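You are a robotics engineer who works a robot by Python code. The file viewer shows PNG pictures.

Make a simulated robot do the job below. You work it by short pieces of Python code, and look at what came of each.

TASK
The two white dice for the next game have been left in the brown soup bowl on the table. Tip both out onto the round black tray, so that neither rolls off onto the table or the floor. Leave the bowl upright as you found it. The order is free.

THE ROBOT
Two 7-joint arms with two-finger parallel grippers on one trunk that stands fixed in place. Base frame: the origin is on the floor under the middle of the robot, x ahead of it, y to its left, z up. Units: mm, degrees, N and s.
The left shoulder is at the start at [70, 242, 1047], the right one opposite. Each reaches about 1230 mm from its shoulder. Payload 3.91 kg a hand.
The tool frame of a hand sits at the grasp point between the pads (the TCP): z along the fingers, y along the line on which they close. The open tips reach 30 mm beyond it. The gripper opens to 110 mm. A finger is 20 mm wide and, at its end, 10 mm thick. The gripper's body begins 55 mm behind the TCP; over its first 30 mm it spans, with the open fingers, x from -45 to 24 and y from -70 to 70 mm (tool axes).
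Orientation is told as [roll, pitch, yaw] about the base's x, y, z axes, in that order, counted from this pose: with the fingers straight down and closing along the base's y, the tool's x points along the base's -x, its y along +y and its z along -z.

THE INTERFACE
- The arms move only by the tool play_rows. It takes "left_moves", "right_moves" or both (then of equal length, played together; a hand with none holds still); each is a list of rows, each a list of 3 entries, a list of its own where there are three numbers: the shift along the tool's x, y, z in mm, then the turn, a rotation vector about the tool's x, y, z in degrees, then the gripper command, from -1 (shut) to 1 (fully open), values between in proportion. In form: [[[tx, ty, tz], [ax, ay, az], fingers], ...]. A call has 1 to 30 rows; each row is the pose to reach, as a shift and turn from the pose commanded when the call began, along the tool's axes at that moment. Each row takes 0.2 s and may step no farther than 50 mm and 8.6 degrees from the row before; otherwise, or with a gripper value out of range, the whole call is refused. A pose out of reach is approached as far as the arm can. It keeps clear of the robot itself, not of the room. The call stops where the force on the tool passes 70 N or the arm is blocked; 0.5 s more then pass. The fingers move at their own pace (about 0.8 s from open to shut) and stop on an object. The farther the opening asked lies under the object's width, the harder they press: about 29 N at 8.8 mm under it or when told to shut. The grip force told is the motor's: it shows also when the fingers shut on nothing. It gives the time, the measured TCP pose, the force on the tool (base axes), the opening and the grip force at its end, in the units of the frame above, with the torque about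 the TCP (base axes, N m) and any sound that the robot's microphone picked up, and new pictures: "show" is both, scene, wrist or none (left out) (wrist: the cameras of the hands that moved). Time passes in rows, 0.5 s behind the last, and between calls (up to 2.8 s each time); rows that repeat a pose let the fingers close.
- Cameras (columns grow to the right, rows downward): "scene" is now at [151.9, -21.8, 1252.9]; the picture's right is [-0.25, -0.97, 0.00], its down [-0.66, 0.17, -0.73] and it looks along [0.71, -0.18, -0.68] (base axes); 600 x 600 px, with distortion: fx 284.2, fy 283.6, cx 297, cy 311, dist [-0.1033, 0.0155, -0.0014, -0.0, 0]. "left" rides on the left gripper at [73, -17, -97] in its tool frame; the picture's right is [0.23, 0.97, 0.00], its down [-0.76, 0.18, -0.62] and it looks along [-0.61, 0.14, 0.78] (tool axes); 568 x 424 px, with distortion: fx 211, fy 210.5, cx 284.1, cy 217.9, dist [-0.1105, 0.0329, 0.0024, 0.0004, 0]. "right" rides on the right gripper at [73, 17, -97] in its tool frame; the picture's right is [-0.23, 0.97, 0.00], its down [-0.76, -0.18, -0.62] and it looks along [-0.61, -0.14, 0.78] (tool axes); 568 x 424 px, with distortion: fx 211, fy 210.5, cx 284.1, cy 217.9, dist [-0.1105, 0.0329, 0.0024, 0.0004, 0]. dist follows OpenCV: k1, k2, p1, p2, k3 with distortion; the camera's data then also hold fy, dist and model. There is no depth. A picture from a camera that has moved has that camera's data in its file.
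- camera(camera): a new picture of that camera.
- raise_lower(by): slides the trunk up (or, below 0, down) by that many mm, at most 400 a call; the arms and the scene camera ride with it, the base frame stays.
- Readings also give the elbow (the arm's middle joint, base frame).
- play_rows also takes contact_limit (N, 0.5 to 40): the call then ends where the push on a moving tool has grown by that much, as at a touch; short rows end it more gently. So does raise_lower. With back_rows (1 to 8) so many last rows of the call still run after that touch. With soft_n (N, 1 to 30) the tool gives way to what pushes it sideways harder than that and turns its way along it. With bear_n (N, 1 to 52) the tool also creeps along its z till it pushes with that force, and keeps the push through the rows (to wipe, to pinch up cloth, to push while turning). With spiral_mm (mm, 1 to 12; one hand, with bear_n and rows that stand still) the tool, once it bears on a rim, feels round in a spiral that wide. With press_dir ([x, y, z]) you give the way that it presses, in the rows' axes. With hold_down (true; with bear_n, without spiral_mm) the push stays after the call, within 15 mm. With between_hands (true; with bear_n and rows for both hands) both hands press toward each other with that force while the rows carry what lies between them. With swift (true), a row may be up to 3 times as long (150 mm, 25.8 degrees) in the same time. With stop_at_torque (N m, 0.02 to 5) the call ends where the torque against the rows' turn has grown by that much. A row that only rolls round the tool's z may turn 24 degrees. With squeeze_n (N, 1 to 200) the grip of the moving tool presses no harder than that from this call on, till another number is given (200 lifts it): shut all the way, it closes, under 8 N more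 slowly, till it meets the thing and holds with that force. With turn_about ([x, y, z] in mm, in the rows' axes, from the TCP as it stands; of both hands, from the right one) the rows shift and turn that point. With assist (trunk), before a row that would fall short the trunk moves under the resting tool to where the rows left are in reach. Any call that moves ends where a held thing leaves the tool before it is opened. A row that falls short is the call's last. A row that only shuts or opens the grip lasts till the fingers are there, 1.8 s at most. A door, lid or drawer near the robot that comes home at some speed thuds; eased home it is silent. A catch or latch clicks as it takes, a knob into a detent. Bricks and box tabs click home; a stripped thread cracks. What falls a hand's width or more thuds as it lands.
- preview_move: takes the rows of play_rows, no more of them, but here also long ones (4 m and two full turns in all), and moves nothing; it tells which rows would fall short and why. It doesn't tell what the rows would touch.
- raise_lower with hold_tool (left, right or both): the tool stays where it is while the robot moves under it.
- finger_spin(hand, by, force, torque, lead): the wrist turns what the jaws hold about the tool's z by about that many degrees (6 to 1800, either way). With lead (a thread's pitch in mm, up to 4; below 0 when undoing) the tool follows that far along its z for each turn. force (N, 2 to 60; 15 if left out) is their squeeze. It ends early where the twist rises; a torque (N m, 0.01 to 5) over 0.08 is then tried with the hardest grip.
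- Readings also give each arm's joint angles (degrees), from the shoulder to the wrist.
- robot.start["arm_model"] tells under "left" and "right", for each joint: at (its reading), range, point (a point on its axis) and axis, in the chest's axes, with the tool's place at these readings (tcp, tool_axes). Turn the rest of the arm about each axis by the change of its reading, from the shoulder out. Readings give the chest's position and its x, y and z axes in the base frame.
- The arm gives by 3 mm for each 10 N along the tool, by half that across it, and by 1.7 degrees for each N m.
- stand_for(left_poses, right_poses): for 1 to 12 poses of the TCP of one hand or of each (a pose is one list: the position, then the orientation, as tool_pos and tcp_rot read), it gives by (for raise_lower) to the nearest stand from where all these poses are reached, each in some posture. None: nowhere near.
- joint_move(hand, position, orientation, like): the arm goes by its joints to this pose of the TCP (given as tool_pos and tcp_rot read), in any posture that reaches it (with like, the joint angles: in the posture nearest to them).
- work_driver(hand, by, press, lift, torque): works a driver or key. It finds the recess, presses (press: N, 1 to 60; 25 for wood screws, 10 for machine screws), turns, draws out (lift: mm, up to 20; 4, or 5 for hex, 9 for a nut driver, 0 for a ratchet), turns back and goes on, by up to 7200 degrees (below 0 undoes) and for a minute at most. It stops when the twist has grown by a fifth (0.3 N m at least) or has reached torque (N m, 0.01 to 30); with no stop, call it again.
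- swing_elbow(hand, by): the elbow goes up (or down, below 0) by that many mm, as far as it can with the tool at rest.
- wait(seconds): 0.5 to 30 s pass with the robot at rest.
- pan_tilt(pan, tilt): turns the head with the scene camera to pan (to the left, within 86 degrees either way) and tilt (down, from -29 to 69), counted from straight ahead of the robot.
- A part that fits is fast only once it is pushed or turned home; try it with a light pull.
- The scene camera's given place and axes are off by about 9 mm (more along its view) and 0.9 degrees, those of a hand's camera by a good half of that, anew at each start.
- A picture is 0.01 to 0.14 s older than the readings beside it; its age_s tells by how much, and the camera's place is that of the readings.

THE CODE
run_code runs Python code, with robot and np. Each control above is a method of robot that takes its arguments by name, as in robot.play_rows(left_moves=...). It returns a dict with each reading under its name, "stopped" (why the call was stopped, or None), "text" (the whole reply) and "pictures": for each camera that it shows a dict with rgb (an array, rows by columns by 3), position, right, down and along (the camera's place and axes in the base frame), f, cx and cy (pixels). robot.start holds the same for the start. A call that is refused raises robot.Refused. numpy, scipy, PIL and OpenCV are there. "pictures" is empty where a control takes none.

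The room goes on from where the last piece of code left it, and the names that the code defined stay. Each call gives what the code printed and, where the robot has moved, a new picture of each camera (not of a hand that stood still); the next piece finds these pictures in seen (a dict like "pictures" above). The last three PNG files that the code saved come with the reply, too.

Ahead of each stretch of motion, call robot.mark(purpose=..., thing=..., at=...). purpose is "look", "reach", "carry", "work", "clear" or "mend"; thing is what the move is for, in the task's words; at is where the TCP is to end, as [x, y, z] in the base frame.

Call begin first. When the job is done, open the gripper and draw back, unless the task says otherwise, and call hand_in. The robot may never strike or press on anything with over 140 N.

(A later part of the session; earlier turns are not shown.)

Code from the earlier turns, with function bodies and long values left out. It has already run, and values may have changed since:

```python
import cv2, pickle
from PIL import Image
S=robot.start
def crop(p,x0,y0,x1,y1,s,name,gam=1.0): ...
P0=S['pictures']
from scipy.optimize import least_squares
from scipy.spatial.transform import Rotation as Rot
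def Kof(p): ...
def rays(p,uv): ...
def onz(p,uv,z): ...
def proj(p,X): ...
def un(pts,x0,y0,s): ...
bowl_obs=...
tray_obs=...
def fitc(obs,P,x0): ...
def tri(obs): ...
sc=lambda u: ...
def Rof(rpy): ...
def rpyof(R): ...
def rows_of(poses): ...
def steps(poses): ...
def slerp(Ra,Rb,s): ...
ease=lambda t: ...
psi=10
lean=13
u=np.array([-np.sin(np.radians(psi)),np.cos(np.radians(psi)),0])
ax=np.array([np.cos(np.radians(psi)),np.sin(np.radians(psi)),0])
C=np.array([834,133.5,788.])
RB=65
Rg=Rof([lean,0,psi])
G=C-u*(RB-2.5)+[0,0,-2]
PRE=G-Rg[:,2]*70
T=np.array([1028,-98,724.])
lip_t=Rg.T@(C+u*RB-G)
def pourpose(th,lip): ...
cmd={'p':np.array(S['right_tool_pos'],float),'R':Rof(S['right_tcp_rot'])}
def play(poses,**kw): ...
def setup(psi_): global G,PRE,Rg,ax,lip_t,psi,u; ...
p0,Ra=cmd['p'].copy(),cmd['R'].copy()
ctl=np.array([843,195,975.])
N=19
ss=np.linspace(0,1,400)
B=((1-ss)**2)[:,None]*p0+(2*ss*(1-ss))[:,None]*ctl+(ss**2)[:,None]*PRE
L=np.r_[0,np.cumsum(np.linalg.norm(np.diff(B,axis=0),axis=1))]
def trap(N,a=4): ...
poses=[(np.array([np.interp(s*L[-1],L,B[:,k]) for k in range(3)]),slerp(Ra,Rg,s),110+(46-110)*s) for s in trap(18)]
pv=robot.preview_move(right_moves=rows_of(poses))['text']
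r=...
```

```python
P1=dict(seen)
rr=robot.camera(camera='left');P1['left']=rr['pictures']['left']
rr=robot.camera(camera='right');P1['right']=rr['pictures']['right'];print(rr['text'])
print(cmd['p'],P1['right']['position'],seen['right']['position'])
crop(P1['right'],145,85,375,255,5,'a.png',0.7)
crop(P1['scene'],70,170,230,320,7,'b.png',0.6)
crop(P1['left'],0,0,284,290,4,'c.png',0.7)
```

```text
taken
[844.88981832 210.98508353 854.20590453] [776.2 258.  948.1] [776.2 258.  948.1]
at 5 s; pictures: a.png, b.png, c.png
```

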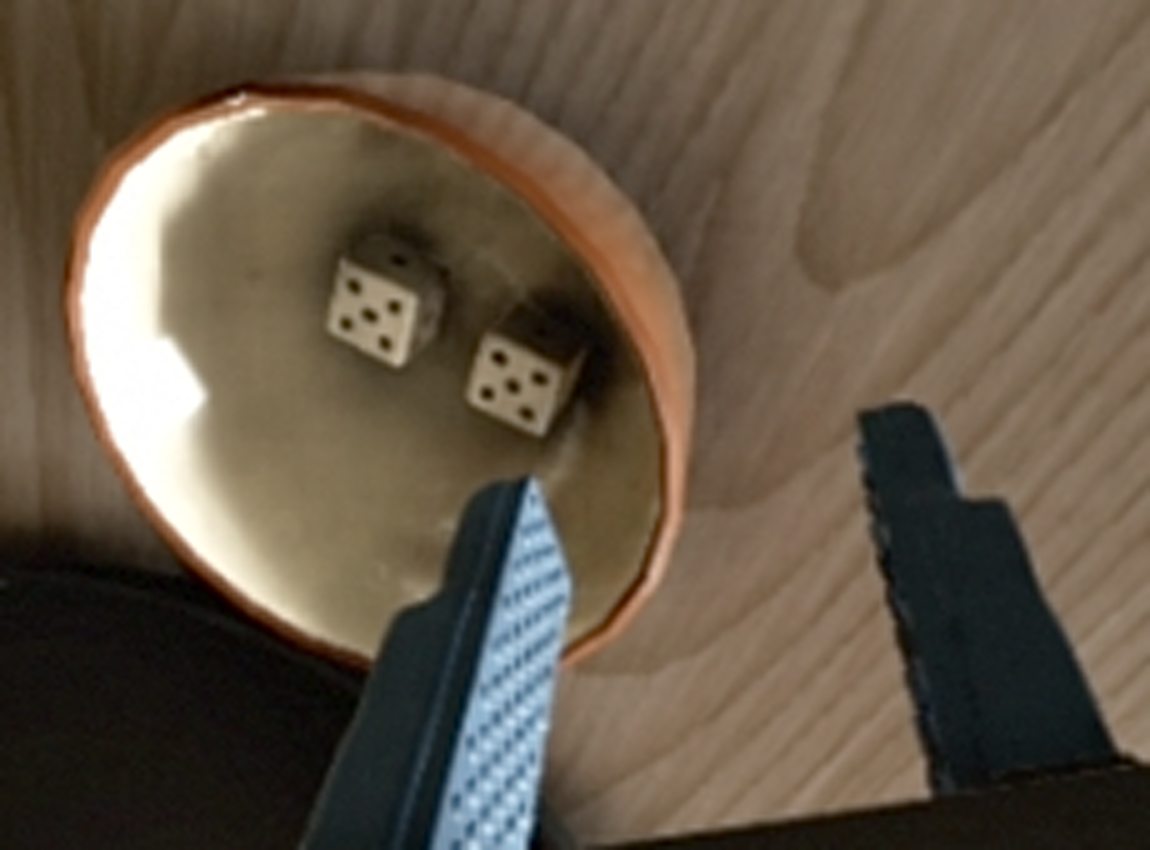

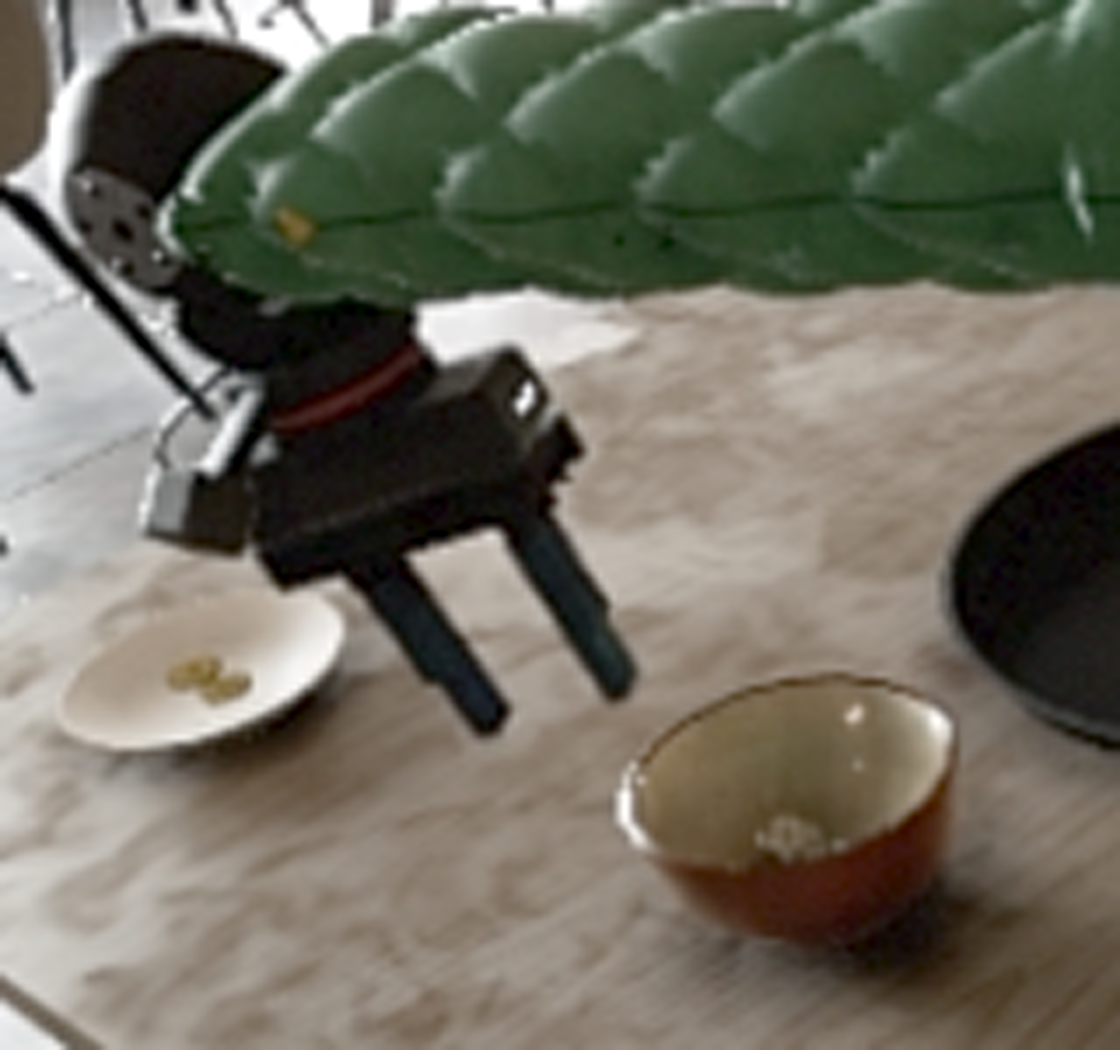

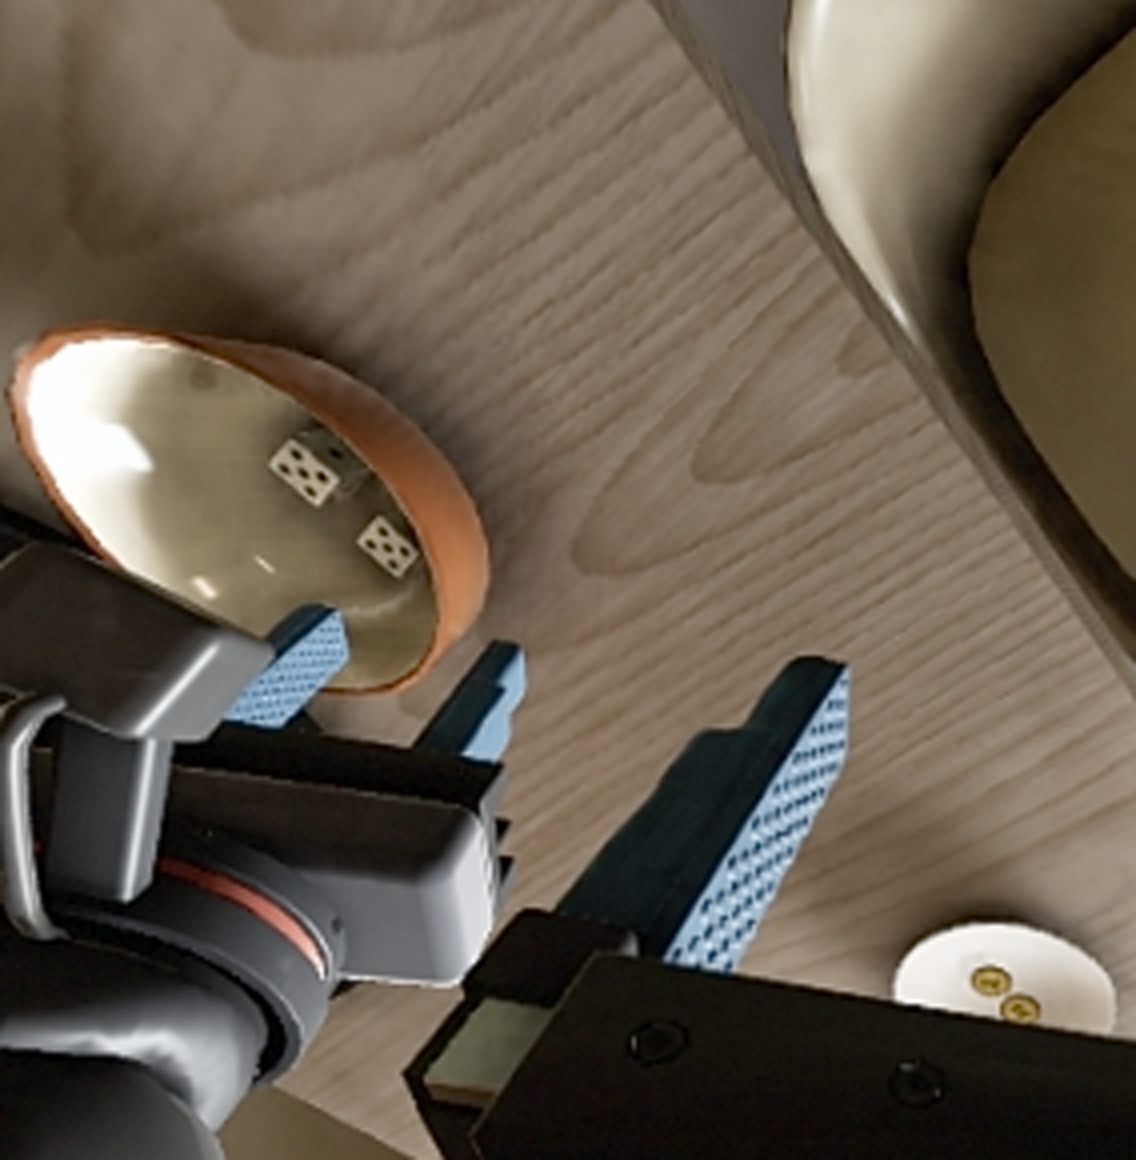

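```python
ob=un([(65,300),(75,222),(104,162),(165,113),(243,84),(340,87),(440,120),(530,180),(600,255),(652,345),(680,435),(681,515),(657,585),(612,638),(565,664),(360,669),(290,643),(220,592),(155,528),(105,455),(75,380)],145,85,5)
PP=dict(P0);PP['r1']=P1['right'];O=dict(bowl_obs);O['r1']=ob
print(fitc(O,PP,[830,130,788,65]))
for z in (780,784,788,792,796):
    X=onz(P1['right'],ob,z)[:,:2]
    r_=least_squares(lambda x:np.linalg.norm(X-x[:2],axis=1)-x[2],[*X.mean(0),70]);print(z,np.round(r_.x,1),r_.fun.std())
pm=np.array(r['right_tool_pos']);Rm=Rof(r['right_tcp_rot'])
tips=np.array([[x,y,30] for y in (-22.6,22.6) for x in (10,-10)])@Rm.T+pm
for k,(x0,y0,s) in {'right':(145,85,5),'scene':(70,170,7),'left':(0,0,4)}.items():
    print(k,np.round((proj(P1[k],tips)-[x0,y0]+0.5)*s).tolist())
print('dieA',tri([(P1['right'],un([(370,315)],145,85,5)),(P0['left'],un([(380,291)],0,60,5))]))
print('dieB',tri([(P1['right'],un([(513,385)],145,85,5)),(P0['left'],un([(486,384)],0,60,5)),(P0['scene'],un([(312,535)],130,200,6))]))
```

```text
(array([833.3941963 , 130.52743089, 787.81099061,  64.95899333]), array([ 5.5,  4.7,  2.9,  4.3,  0.6, -1.2, -0.6, -2.1, -2.8, -3.5, -1.8,
        0.4,  4.1,  5.6, -5. , -4.9, -3.9, -2.9, -0.9, -0.5,  1.3,  1.3,
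        1.7,  1.7,  2. ,  1.4,  0.4, -0.3, -2.5, -3.5, -4.8,  3.7,  2.8,
        2.5,  3.1,  3.7,  3.7,  3.9,  2.8,  2.9,  2.9,  1.7,  1.2,  0.1,
       -1. , -2.4, -3.7, -4.9, -5.3, -5.6, -5.7, -5.5, -5.7, -1.8,  0.9,
        0.8,  1.9,  2.9,  3.1]))
780 [833.  120.7  66.8] 0.4005248612683852
784 [831.6 124.   65.3] 0.39099422804369327
788 [830.3 127.2  63.7] 0.38146359481898673
792 [828.9 130.5  62.1] 0.3719329615942861
796 [827.6 133.8  60.5] 0.36240232836956754
right [[525.0, 501.0], [568.0, 616.0], [852.0, 433.0], [872.0, 558.0]]
scene [[628.0, 696.0], [641.0, 666.0], [522.0, 725.0], [537.0, 695.0]]
left [[301.0, 601.0], [314.0, 655.0], [461.0, 632.0], [466.0, 682.0]]
dieA (array([819.6, 119.1, 749.3]), [3.7, 3.7])
dieB (array([844.1, 143.9, 749.4]), [4.1, 3.9, 0.4])
at 5 s; pictures: none, as the robot has not moved
```

```python
views={'s0':(P0['scene'],0),'l0':(P0['left'],1),'r0':(P0['right'],2),'s1':(P1['scene'],0),'l1':(P1['left'],1),'r1':(P1['right'],2)}
def corr(p,e):
    M=np.stack([p['right'],p['down'],p['along']],1);M2=M@Rot.from_rotvec(np.radians(e[3:])).as_matrix()
    q=dict(p);q['position']=p['position']+M@e[:3];q['right'],q['down'],q['along']=M2.T;return q
U=lambda pt,x0,y0,s:un([pt],x0,y0,s)[0]
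pts={'lc':([1075,686,720],{'s0':U((43,402),20,180,4),'l0':U((968,666),150,130,5)}),
'rc':([1080,-360,720],{'s0':U((1207,234),20,180,4),'r0':U((275,493),260,150,8)}),
'c1':([1049,427,737],{'s0':U((327,356),20,180,4),'l0':U((489,574),150,130,5),'r1':np.array([508.5,255.5])}),
'c2':([1068,447,737],{'s0':U((309,347),20,180,4),'l0':U((525,610),150,130,5),'r1':np.array([525.5,264.5])}),
'dA':([820,119,749],{'r1':U((370,315),145,85,5),'l0':U((380,291),0,60,5)}),
'dB':([844,144,749],{'r1':U((513,385),145,85,5),'l0':U((486,384),0,60,5),'s0':U((312,535),130,200,6)})}
pl=np.array(S['left_tool_pos']);Rl=Rof(S['left_tcp_rot']);pr0=np.array(S['right_tool_pos']);Rr0=Rof(S['right_tcp_rot'])
known=[('r1',pm,Rm,(1,-22.6),U((530,477),145,85,5)),('r1',pm,Rm,(-1,-22.6),U((571,585),145,85,5)),('r1',pm,Rm,(1,22.6),U((859,412),145,85,5)),
('l1',pm,Rm,(1,-22.6),U((338,609),0,0,4)),('l1',pm,Rm,(-1,-22.6),U((349,657),0,0,4)),('l1',pm,Rm,(1,22.6),U((494,642),0,0,4)),
('l0',pl,Rl,(1,-55),U((309,181),150,130,5)),('l0',pl,Rl,(-1,-55),U((310,290),150,130,5)),('l0',pl,Rl,(1,55),U((1049,340),150,130,5)),('l0',pl,Rl,(-1,55),U((1000,428),150,130,5)),
('r0',pr0,Rr0,(1,55),U((833,72),260,150,8)),('r0',pr0,Rr0,(-1,55),U((834,268),260,150,8)),
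('s1',pm,Rm,(1,-22.6),U((610,702),70,170,7)),('s1',pm,Rm,(-1,22.6),U((510,708),70,170,7))]
circ=[('s0',bowl_obs['scene'],0),('l0',bowl_obs['left'],0),('r0',bowl_obs['right'],0),('r1',ob,0),('s0',tray_obs['scene'],1),('l0',tray_obs['left'],1),('r0',tray_obs['right'],1)]
edge1=[('l0',un([(520,0),(700,265)],150,130,5)),('s0',un([(606,799)],20,180,4))]
names=list(pts)
def res(x,verbose=False):
    E=x[:18].reshape(3,6);Cc=x[18:26].reshape(2,4);X=x[26:44].reshape(-1,3);hw,tl=x[44:46]
    V={k:corr(p,E[i]) for k,(p,i) in views.items()};out=[]
    out.append((E/np.array([[5,5,8,.55,.55,.55],[3,3,4.5,.33,.33,.33],[3,3,4.5,.33,.33,.33]])).ravel())
    out.append([(hw-9)/1.5,(tl-30)/1.0,(X[0,2]-X[1,2])/0.3])
    for n,Xi in zip(names,X):
        for k,uv in pts[n][1].items(): out.append((proj(V[k],Xi)[0]-uv)/0.6)
    for k,p,R,(sx,y),uv in known: out.append((proj(V[k],p+R@[sx*hw,y,tl])[0]-uv)/1.0)
    for k,uv,j in circ:
        W=onz(V[k],uv,Cc[j,2]);d=W-Cc[j,:3];Q=Cc[j,:3]+d/np.linalg.norm(d,axis=1)[:,None]*Cc[j,3]
        t=np.cross([0,0,1],d);t/=np.linalg.norm(t,axis=1)[:,None]
        q=proj(V[k],Q);tt=proj(V[k],Q+t)-q;tt/=np.linalg.norm(tt,axis=1)[:,None]
        e=uv-q;out.append((e[:,0]*tt[:,1]-e[:,1]*tt[:,0])/0.6)
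    if verbose:
        for o in out: print(np.round(o,1))
    return np.concatenate(out)
x0=np.r_[np.zeros(18),833,130,788,65,1028,-98,740,178,np.ravel([pts[n][0] for n in names]),9,30]
sol=least_squares(res,x0);x=sol.x;sd=np.sqrt(np.diag(np.linalg.inv(sol.jac.T@sol.jac)))
np.set_printoptions(suppress=True,linewidth=160)
print(np.round(x[:18].reshape(3,6),2));print(np.round(x[18:26],1),np.round(sd[18:26],1));print(np.round(x[26:44].reshape(-1,3),1),np.round(sd[26:44],1),x[44:],sol.fun.std())
E=x[:18].reshape(3,6)
```

```text
[[  6.62  -4.67   2.36  -0.35   0.15   0.28]
 [  0.43   1.34 -10.     0.44  -0.14  -0.31]
 [ -0.11   3.18  -2.61  -0.06  -0.26  -0.67]]
[ 832.6  122.9  789.    65.6 1028.4 -104.2  739.2  177. ] [0.6 0.7 1.2 0.3 1.2 0.9 1.4 0.4]
[[1092.   693.1  709.3]
 [1085.  -369.2  709.3]
 [1065.3  423.5  725.4]
 [1085.4  444.8  726.1]
 [ 819.7  109.4  747.7]
 [ 845.1  134.9  747.4]] [5.8 4.2 4.3 4.3 1.9 4.3 3.2 1.6 2.9 3.4 1.8 3.  1.7 4.6 5.8 1.  1.3 2. ] [ 9.29625994 29.86488525] 0.9465724803459207
at 5 s; pictures: none, as the robot has not moved
```

```python
def camR(p): return np.stack([p['right'],p['down'],p['along']],1)
off=Rr0.T@(P0['right']['position']-pr0);Mc=Rr0.T@camR(P0['right'])
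print(off,Rl.T@(P0['left']['position']-pl))
def toolfromcam(p):
    R=camR(p)@Mc.T;R=Rot.from_matrix(R).as_matrix();return p['position']-R@off,R
pm2,Rm2=toolfromcam(P1['right']);print(pm2,rpyof(Rm2),pm)
known=[(k,pm2,Rm2,a,b) if p is pm else (k,p,R,a,b) for k,p,R,a,b in known]
sol=least_squares(res,x0);x=sol.x;E=x[:18].reshape(3,6)
print(np.round(E,2));print(np.round(x[18:26],1));print(np.round(x[26:44].reshape(-1,3),1),x[44:],sol.fun.std())
def ortho(p,xr,yr,z,st=1.5):
    gx,gy=np.meshgrid(np.arange(*xr,st),np.arange(*yr,st));uv=proj(p,np.stack([gx.ravel(),gy.ravel(),np.full(gx.size,z)],1)).reshape(*gx.shape,2).astype(np.float32)
    return cv2.remap(p['rgb'],uv[...,0],uv[...,1],cv2.INTER_CUBIC)
def hp(im):
    g=np.log(im.astype(np.float32).mean(2)+5);return cv2.GaussianBlur(g,(0,0),1)-cv2.GaussianBlur(g,(0,0),4)
a=corr(P1['right'],E[2]);b=corr(P0['left'],E[1])
for z in range(704,732,2):
    print(z,[round(float(np.corrcoef(hp(ortho(a,xr,yr,z)).ravel(),hp(ortho(b,xr,yr,z)).ravel())[0,1]),2) for xr,yr in (((740,830),(220,320)),((830,900),(200,270)))])
V1=corr(P1['right'],E[2]);s1=un([(330,73),(420,74),(510,104),(590,160),(650,240),(690,330),(696,380),(690,460)],145,85,5)
for z in range(788,730,-6): print(z,np.round(np.linalg.norm(onz(V1,s1,z)[:,:2]-x[18:20],axis=1).min(),1))
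```

```text
[ 74.17075494  18.02933031 -97.80231265] [ 73.53503941 -19.42807771 -96.67180445]
[843.68191451 208.49538304 856.51870216] [-12.84816375   0.18331109  -8.2369028 ] [844.4 210.  857.4]
[[  7.09  -4.19   1.4   -0.35   0.18   0.31]
 [  0.81   1.59 -10.41   0.54  -0.27  -0.23]
 [ -0.97   3.12  -3.59   0.03  -0.31  -0.65]]
[ 831.4  122.2  789.5   65.7 1026.8 -105.1  739.6  176.9]
[[1090.7  691.3  710. ]
 [1083.  -370.   710. ]
 [1063.6  422.5  726.3]
 [1083.6  443.7  727.1]
 [ 818.4  108.7  748.2]
 [ 843.9  134.2  747.8]] [ 9.28845729 29.86096925] 0.9230996889726468
704 [0.05, 0.12]
706 [0.08, 0.16]
708 [0.11, 0.2]
710 [0.14, 0.23]
712 [0.17, 0.26]
714 [0.19, 0.3]
716 [0.21, 0.32]
718 [0.21, 0.33]
720 [0.21, 0.32]
722 [0.19, 0.3]
724 [0.17, 0.26]
726 [0.14, 0.21]
728 [0.11, 0.16]
730 [0.09, 0.12]
788 66.7
782 65.2
776 63.9
770 62.9
764 62.0
758 60.8
752 58.2
746 55.7
740 53.2
734 50.7
at 5 s; pictures: none, as the robot has not moved
```

```python
C=np.array([832,123.5,789.]);RB=65.6;lean=11
setup(-8);print(G)
p0,Ra=cmd['p'].copy(),cmd['R'].copy()
poses=[(p0+(G-p0)*s,slerp(Ra,Rg,s),46+(30-46)*s) for s in trap(8,3)]
poses+=[(G,Rg,0)]
r=play(poses)
```

```text
[840.78182267 185.98591514 787.        ]
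t: 7.6
left_tool_pos: [760.1, 447.7, 988.4]
left_tcp_rot: [0.0, 0.1, -0.1]
left_wrist_force: [0.7, 0.2, 0.1]
left_torque: [-0.03, 0.0, 0.0]
left_width: 109.9
left_finger_force: 0.1
left_joint angles: [71.8, 58.7, -49.7, 101.0, 84.3, -115.5, 37.6]
left_elbow: [365.8, 689.6, 974.0]
right_tool_pos: [839.8, 185.0, 787.9]
right_tcp_rot: [-10.7, 0.1, -8.1]
right_wrist_force: [-0.2, -0.5, 0.3]
right_torque: [0.14, 0.01, -0.02]
right_width: 4.0
right_finger_force: 29.1
right_joint angles: [89.5, 2.5, -96.2, 70.2, -91.3, 93.9, -104.1]
right_elbow: [615.0, -228.9, 1037.4]
right joints allow a turn about the tool's z of: [280.0, -60.0]
trunk travel left (down, up): [-492.0, 448.0]
chest position: [12.0, 5.2, 1046.3]
chest axes: [[0.9999, -0.0001, -0.0107], [0.0001, 1.0, -0.0045], [0.0107, 0.0045, 0.9999]]
head pan, tilt: [-14.2, 42.6]
at 8 s; pictures: scene, right
```

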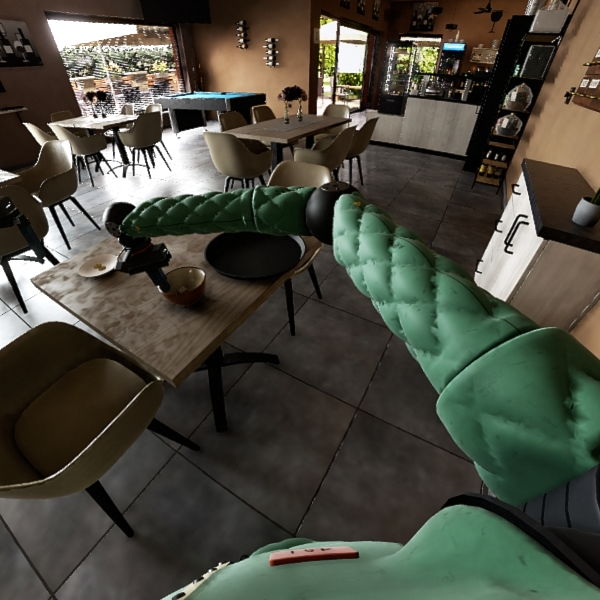

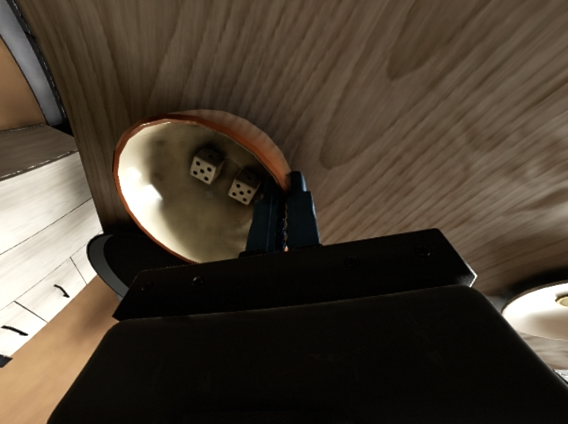

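```python
P2=dict(seen);rg=r
P2['left']=robot.camera(camera='left')['pictures']['left']
crop(P2['right'],100,95,340,275,5,'a.png',0.7)
crop(P2['scene'],100,210,230,320,8,'b.png',0.6)
crop(P2['left'],0,60,160,270,5,'c.png',0.7)
```

```text
at 8 s; pictures: a.png, b.png, c.png
```

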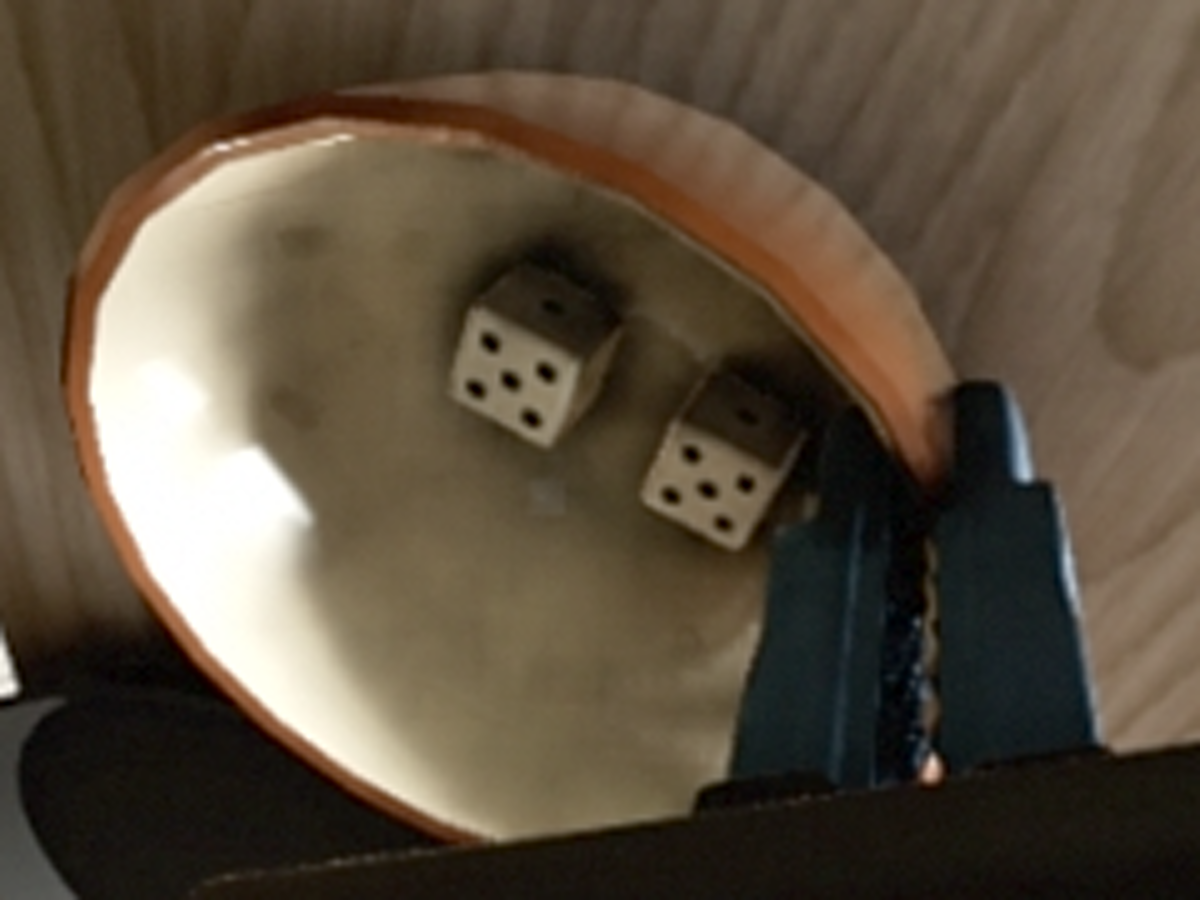

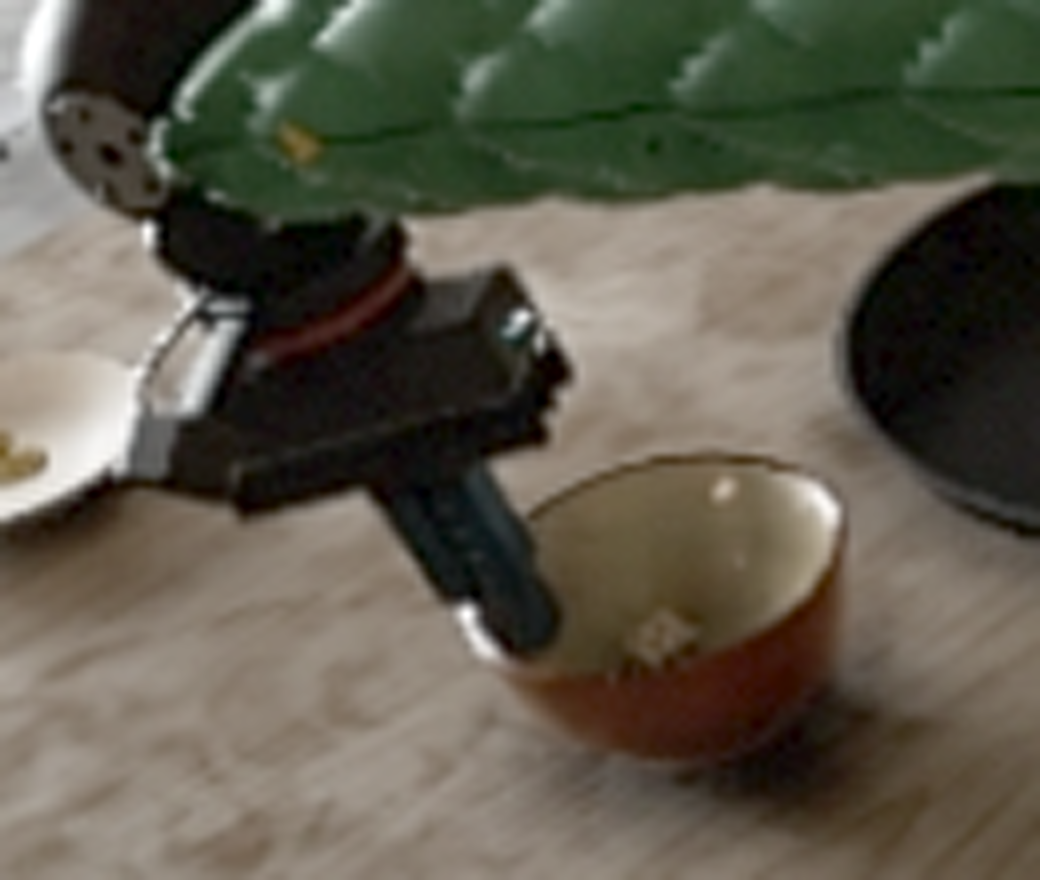

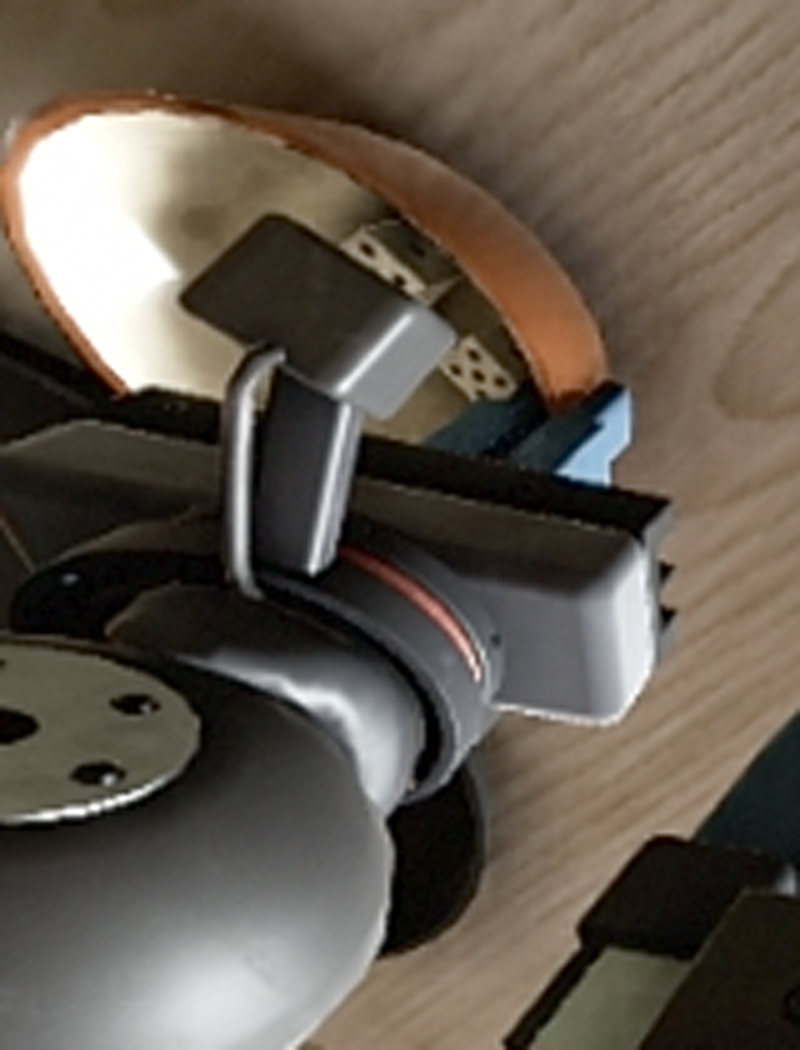

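```python
ob2=un([(62,380),(72,280),(112,193),(200,127),(330,92),(470,104),(640,167),(775,258),(880,375),(450,845),(380,812),(300,760),(220,690),(140,595),(85,485)],100,95,5)
def fitrim(obs,c0,n0=(0,0,1),R=65.6):
    n0=np.array(n0,float);e1=np.cross(n0,[1,0,0]);e1/=np.linalg.norm(e1);e2=np.cross(n0,e1)
    def nn(x): n=n0+x[3]*e1+x[4]*e2;return n/np.linalg.norm(n)
    def rs(x):
        n=nn(x);o=[]
        for p,uv,w in obs:
            d=rays(p,uv);t=((x[:3]-p['position'])@n)/(d@n);o.append(w*(np.linalg.norm(p['position']+d*t[:,None]-x[:3],axis=1)-R))
        return np.concatenate(o)
    s=least_squares(rs,[*c0,0,0]);return s.x[:3],nn(s.x),s.fun.std()
V2=corr(P2['right'],E[2])
print(fitrim([(V1,ob,1)],C))
c2,n2,e=fitrim([(V2,ob2,1)],C);print(c2,n2,e)
pt,Rt=toolfromcam(P2['right']);print(pt,rpyof(Rt))
for z in range(706,730,2):
    print(z,[round(float(np.corrcoef(hp(ortho(V1,xr,yr,z,1)).ravel(),hp(ortho(V2,xr,yr,z,1)).ravel())[0,1]),2) for xr,yr in (((720,830),(220,320)),((700,750),(100,220)),((760,880),(300,370)))])
# tray floor: inner edge of floor in the right camera's start picture, and in the scene picture
fl_r=un([(480,422),(400,432),(300,474),(210,550),(150,640),(128,740),(140,830),(190,895),(580,442)],300,0,4)
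fl_s=un([(900,198),(960,228),(1005,275),(1020,320)],130,200,6)
for z in range(712,732,3):
    X=onz(corr(P0['right'],E[2]),fl_r,z)[:,:2];Y=onz(corr(P0['scene'],E[0]),fl_s,z)[:,:2]
    print(z,np.round(np.linalg.norm(X-x[22:24],axis=1)),np.round(np.linalg.norm(Y-x[22:24],axis=1)))
```

```text
(array([831.54927951, 121.679737  , 788.67974705]), array([-0.00267474,  0.01289491,  0.99991328]), np.float64(0.347935473833364))
[828.2878253  123.75634186 788.27519745] [-0.0206325   0.04631934  0.99871358] 0.14180344219145938
[839.64560765 183.96868111 787.76456839] [-10.82566805   0.27892826  -8.29122365]
706 [-0.02, 0.01, -0.03]
708 [-0.02, 0.01, -0.02]
710 [-0.01, 0.01, -0.02]
712 [-0.0, 0.01, -0.01]
714 [0.0, 0.01, -0.0]
716 [0.01, 0.01, 0.01]
718 [0.02, 0.01, 0.02]
720 [0.02, 0.01, 0.02]
722 [0.02, 0.01, 0.02]
724 [0.02, 0.0, 0.02]
726 [0.02, 0.0, 0.01]
728 [0.02, 0.0, 0.0]
712 [159. 157. 156. 155. 157. 160. 170. 180. 162.] [179. 169. 159. 156.]
715 [159. 158. 157. 156. 158. 160. 169. 179. 161.] [174. 165. 158. 156.]
718 [160. 159. 159. 158. 159. 160. 169. 177. 161.] [169. 162. 156. 156.]
721 [160. 160. 160. 159. 160. 161. 169. 176. 161.] [164. 158. 154. 156.]
724 [161. 161. 161. 160. 161. 161. 168. 174. 161.] [160. 155. 153. 156.]
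727 [161. 162. 162. 162. 162. 162. 168. 173. 161.] [155. 151. 151. 156.]
730 [162. 163. 163. 163. 163. 162. 167. 172. 160.] [150. 148. 150. 157.]
at 8 s; pictures: none, as the robot has not moved
```

```python
A=ortho(V1,(700,1100),(0,420),718,1);Bb=ortho(V2,(700,1100),(0,420),718,1)
Image.fromarray(cv2.resize(np.hstack([A,Bb]),None,fx=1.6,fy=1.6)).save('a.png')
for z in range(706,732,2):
    print(z,[round(float(np.corrcoef(hp(ortho(V1,xr,yr,z,1)).ravel(),hp(ortho(V2,xr,yr,z,1)).ravel())[0,1]),2) for xr,yr in (((790,850),(200,290)),((800,880),(290,370)))])
```

```text
706 [0.03, -0.11]
708 [0.14, -0.09]
710 [0.26, -0.04]
712 [0.4, -0.01]
714 [0.54, 0.04]
716 [0.69, 0.09]
718 [0.81, 0.13]
720 [0.9, 0.15]
722 [0.95, 0.15]
724 [0.95, 0.12]
726 [0.91, 0.07]
728 [0.83, 0.02]
730 [0.71, -0.03]
at 8 s; pictures: a.png
```

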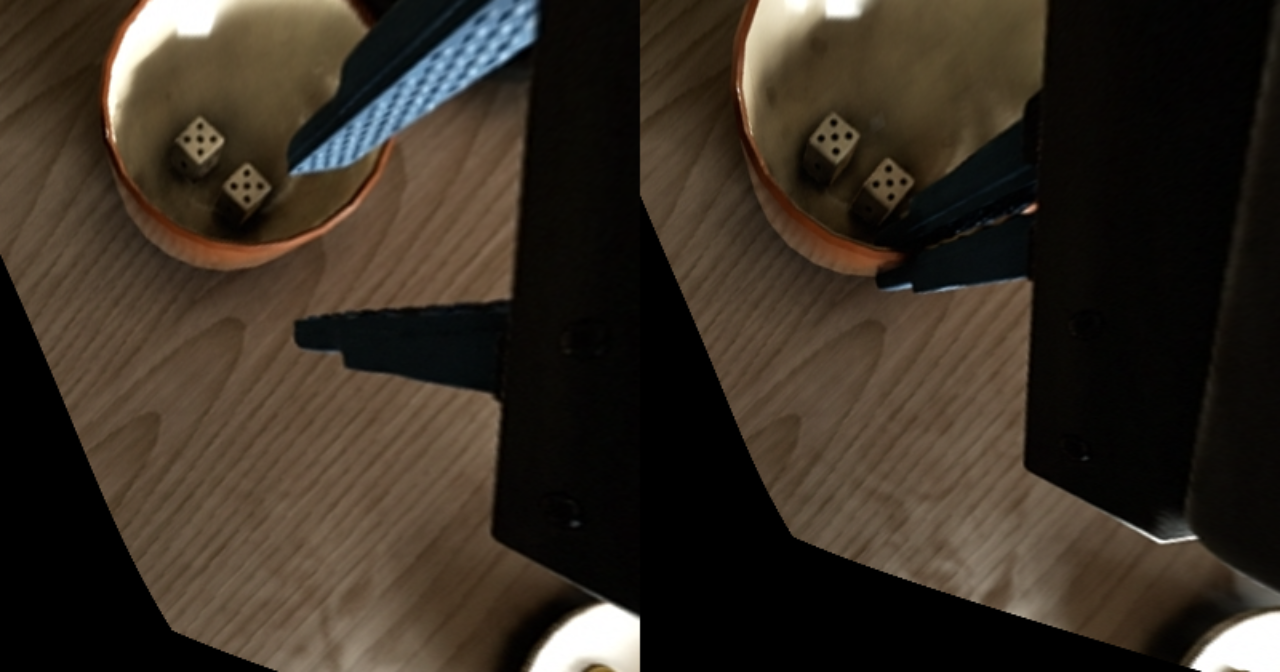

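```python
T=np.array([1027,-104,727.])
def setbowl(c,n,pt,Rt):
    global cb,nb,body,lip_t
    cb=Rt.T@(c-pt);nb=Rt.T@n
    e1=np.array([0,-1.,0]);e1-=nb*(e1@nb);e1/=np.linalg.norm(e1);e2=np.cross(nb,e1)
    prof=[(65.6,0),(64.5,12),(62,24),(59,35),(53,45),(45,55),(35,66),(33,69)]
    body=np.array([cb-nb*d+r_*(np.cos(a)*e1+np.sin(a)*e2) for r_,d in prof for a in np.radians(np.arange(0,360,10))])
    lip_t=cb+65.6*e1
setbowl(c2,n2,pt,Rt);cb0,nb0=cb.copy(),nb.copy();print(cb,nb,lip_t)
LIP=T-u*35+[-15,0,0]
def pp(th,clear,lip=None):
    lip=LIP if lip is None else lip
    R=Rot.from_rotvec(-ax*np.radians(th)).as_matrix()@Rg
    p=lip-R@lip_t;p[2]=T[2]+clear-(body@R.T)[:,2].min();return p,R
def clearance(p,R):
    X=body@R.T+p;d=np.linalg.norm(X[:,:2]-T[:2],axis=1)
    h=np.where(d<155,727,np.where(d<185,744,722));return round(float((X[:,2]-h).min()),1)
def bez(P,n=400):
    from math import comb
    s=np.linspace(0,1,n);k=len(P)-1
    B=sum(comb(k,i)*((1-s)**(k-i)*s**i)[:,None]*np.array(P[i],float) for i in range(k+1))
    L=np.r_[0,np.cumsum(np.linalg.norm(np.diff(B,axis=0),axis=1))]
    return lambda f:np.array([np.interp(f*L[-1],L,B[:,j]) for j in range(3)])
pe,Re=pp(45,22);print(pe)
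f=bez([G,G+[0,0,85],G+[20,-15,90],pe])
poses=[(f(s),slerp(Rg,Re,np.clip((s-0.42)/0.58,0,1)**1.5),0) for s in trap(22,5)]
print(steps(poses));print([clearance(p,R) for p,R,_ in poses])
pv=robot.preview_move(right_moves=rows_of(poses+[(*pp(t,10),0) for t in (60,75,90,105,120,130)]))['text'];print(pv)
if 'every row' in pv:
    robot.mark(purpose='carry',thing='brown soup bowl with the two dice, to the black tray',at=np.round(pe).tolist())
    r=play(poses)
```

```text
[  2.55862715 -60.22487207  11.00926753] [ 0.03195792 -0.14545561 -0.9888485 ] [   2.25041028 -125.12720159   20.54617607]
[1031.93771254   21.69433092  864.99224294]
[(1.8, 0.0), (5.4, 0.0), (9.0, 0.0), (12.6, 0.0), (16.2, 0.0), (17.9, 0.0), (17.9, 0.0), (18.0, 0.0), (18.0, 0.0), (18.0, 0.3), (18.0, 2.0), (18.0, 3.0), (18.0, 3.7), (18.0, 4.3), (18.0, 4.8), (18.0, 5.3), (18.0, 5.7), (16.2, 5.5), (12.6, 4.5), (9.0, 3.3), (5.4, 2.0), (1.8, 0.7)]
[-3.2, 2.2, 11.1, 23.7, 39.4, 54.9, 65.6, 71.6, 74.9, 60.9, 55.0, 50.2, 44.5, 38.9, 34.7, 32.9, 33.9, 29.4, 25.8, 23.5, 22.4, 22.0]
every row is in reach
t: 12.3
left_tool_pos: [759.8, 448.0, 988.6]
left_tcp_rot: [0.0, 0.1, -0.1]
left_wrist_force: [-0.3, 0.6, -0.3]
left_torque: [-0.01, -0.03, 0.02]
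left_width: 109.9
left_finger_force: 0.1
left_joint angles: [71.7, 58.9, -49.6, 101.1, 84.4, -115.4, 37.5]
left_elbow: [365.9, 693.1, 972.1]
right_tool_pos: [1030.5, 22.1, 867.1]
right_tcp_rot: [33.9, -0.3, -8.1]
right_wrist_force: [1.0, -1.0, -3.7]
right_torque: [0.05, -0.03, -0.01]
right_width: 3.9
right_finger_force: 29.6
right_joint angles: [82.6, 17.3, -75.4, 57.6, -79.4, 71.3, -136.0]
right_elbow: [593.8, -369.7, 990.1]
right joints allow a turn about the tool's z of: [320.0, -30.0]
trunk travel left (down, up): [-492.0, 448.0]
chest position: [11.2, 2.4, 1046.6]
chest axes: [[0.9999, -0.0001, -0.0114], [0.0001, 1.0, -0.0028], [0.0114, 0.0028, 0.9999]]
head pan, tilt: [-14.2, 42.6]
at 12 s; pictures: scene, right
```

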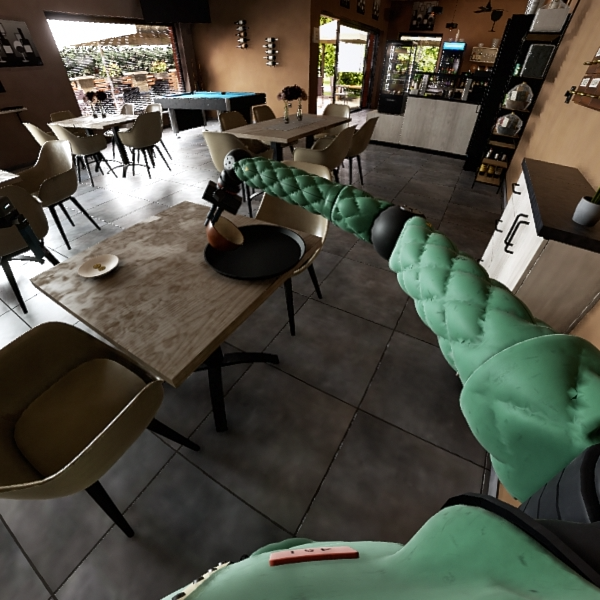

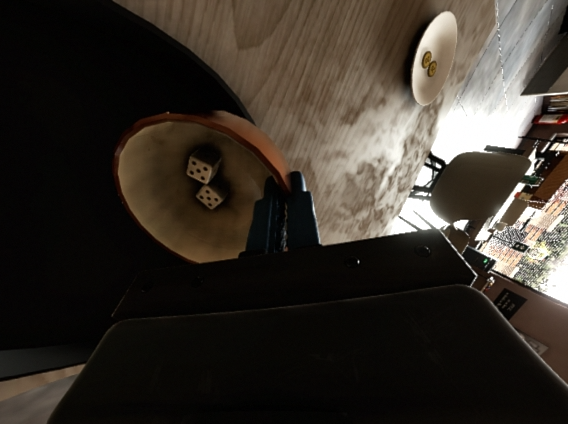

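```python
poses=[(*pp(45+67*s,22-14*min(1,s/0.5)),0) for s in trap(26,4)]
print(steps(poses));print([clearance(p,R) for p,R,_ in poses])
pv=robot.preview_move(right_moves=rows_of(poses))['text'];print(pv)
if 'every row' in pv:
    robot.mark(purpose='work',thing='tip the two dice from the bowl onto the black tray',at=np.round(poses[-1][0]).tolist())
    r=play(poses,show='both')
    crop(r['pictures']['scene'],180,170,360,300,6,'a.png',0.6)
    crop(r['pictures']['right'],0,0,400,424,2.5,'b.png',0.6)
```

```text
[(0.6, 0.4), (1.8, 1.1), (3.0, 1.9), (4.4, 2.7), (5.2, 3.0), (5.5, 3.0), (5.7, 3.0), (5.8, 3.0), (6.0, 3.0), (6.2, 3.0), (6.3, 3.0), (6.5, 3.0), (6.6, 3.0), (6.6, 3.0), (6.7, 3.0), (6.7, 3.0), (6.7, 3.0), (6.7, 3.0), (6.7, 3.0), (6.7, 3.0), (6.7, 3.0), (6.7, 3.0), (5.9, 2.7), (4.2, 1.9), (2.5, 1.1), (0.8, 0.4)]
[21.8, 21.4, 20.6, 19.5, 18.2, 16.9, 15.6, 14.4, 13.1, 11.8, 10.5, 9.3, 8.0, 8.0, 8.0, 8.0, 8.0, 8.0, 8.0, 8.0, 8.0, 8.0, 8.0, 8.0, 8.0, 8.0]
every row is in reach
t: 18.0
left_tool_pos: [759.9, 447.9, 988.8]
left_tcp_rot: [-0.1, 0.1, -0.1]
left_wrist_force: [0.4, 0.3, 0.6]
left_torque: [0.02, -0.04, 0.01]
left_width: 109.9
left_finger_force: 0.1
left_joint angles: [71.7, 58.9, -49.6, 100.9, 84.4, -115.3, 37.4]
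left_elbow: [366.6, 691.1, 974.0]
right_tool_pos: [1010.8, -113.2, 855.9]
right_tcp_rot: [100.9, 0.1, -8.1]
right_wrist_force: [-0.4, 0.0, -3.7]
right_torque: [-0.16, 0.05, -0.03]
right_width: 3.9
right_finger_force: 29.2
right_joint angles: [51.6, 19.5, -29.9, 61.0, -47.6, 65.8, -171.6]
right_elbow: [495.3, -407.9, 752.3]
right joints allow a turn about the tool's z of: [360.0, 0.0]
trunk travel left (down, up): [-492.0, 448.0]
chest position: [11.7, 2.0, 1046.3]
chest axes: [[0.9999, -0.0001, -0.0108], [0.0001, 1.0, -0.0021], [0.0108, 0.0021, 0.9999]]
head pan, tilt: [-14.2, 42.6]
at 18 s; pictures: scene, right, a.png, b.png
```

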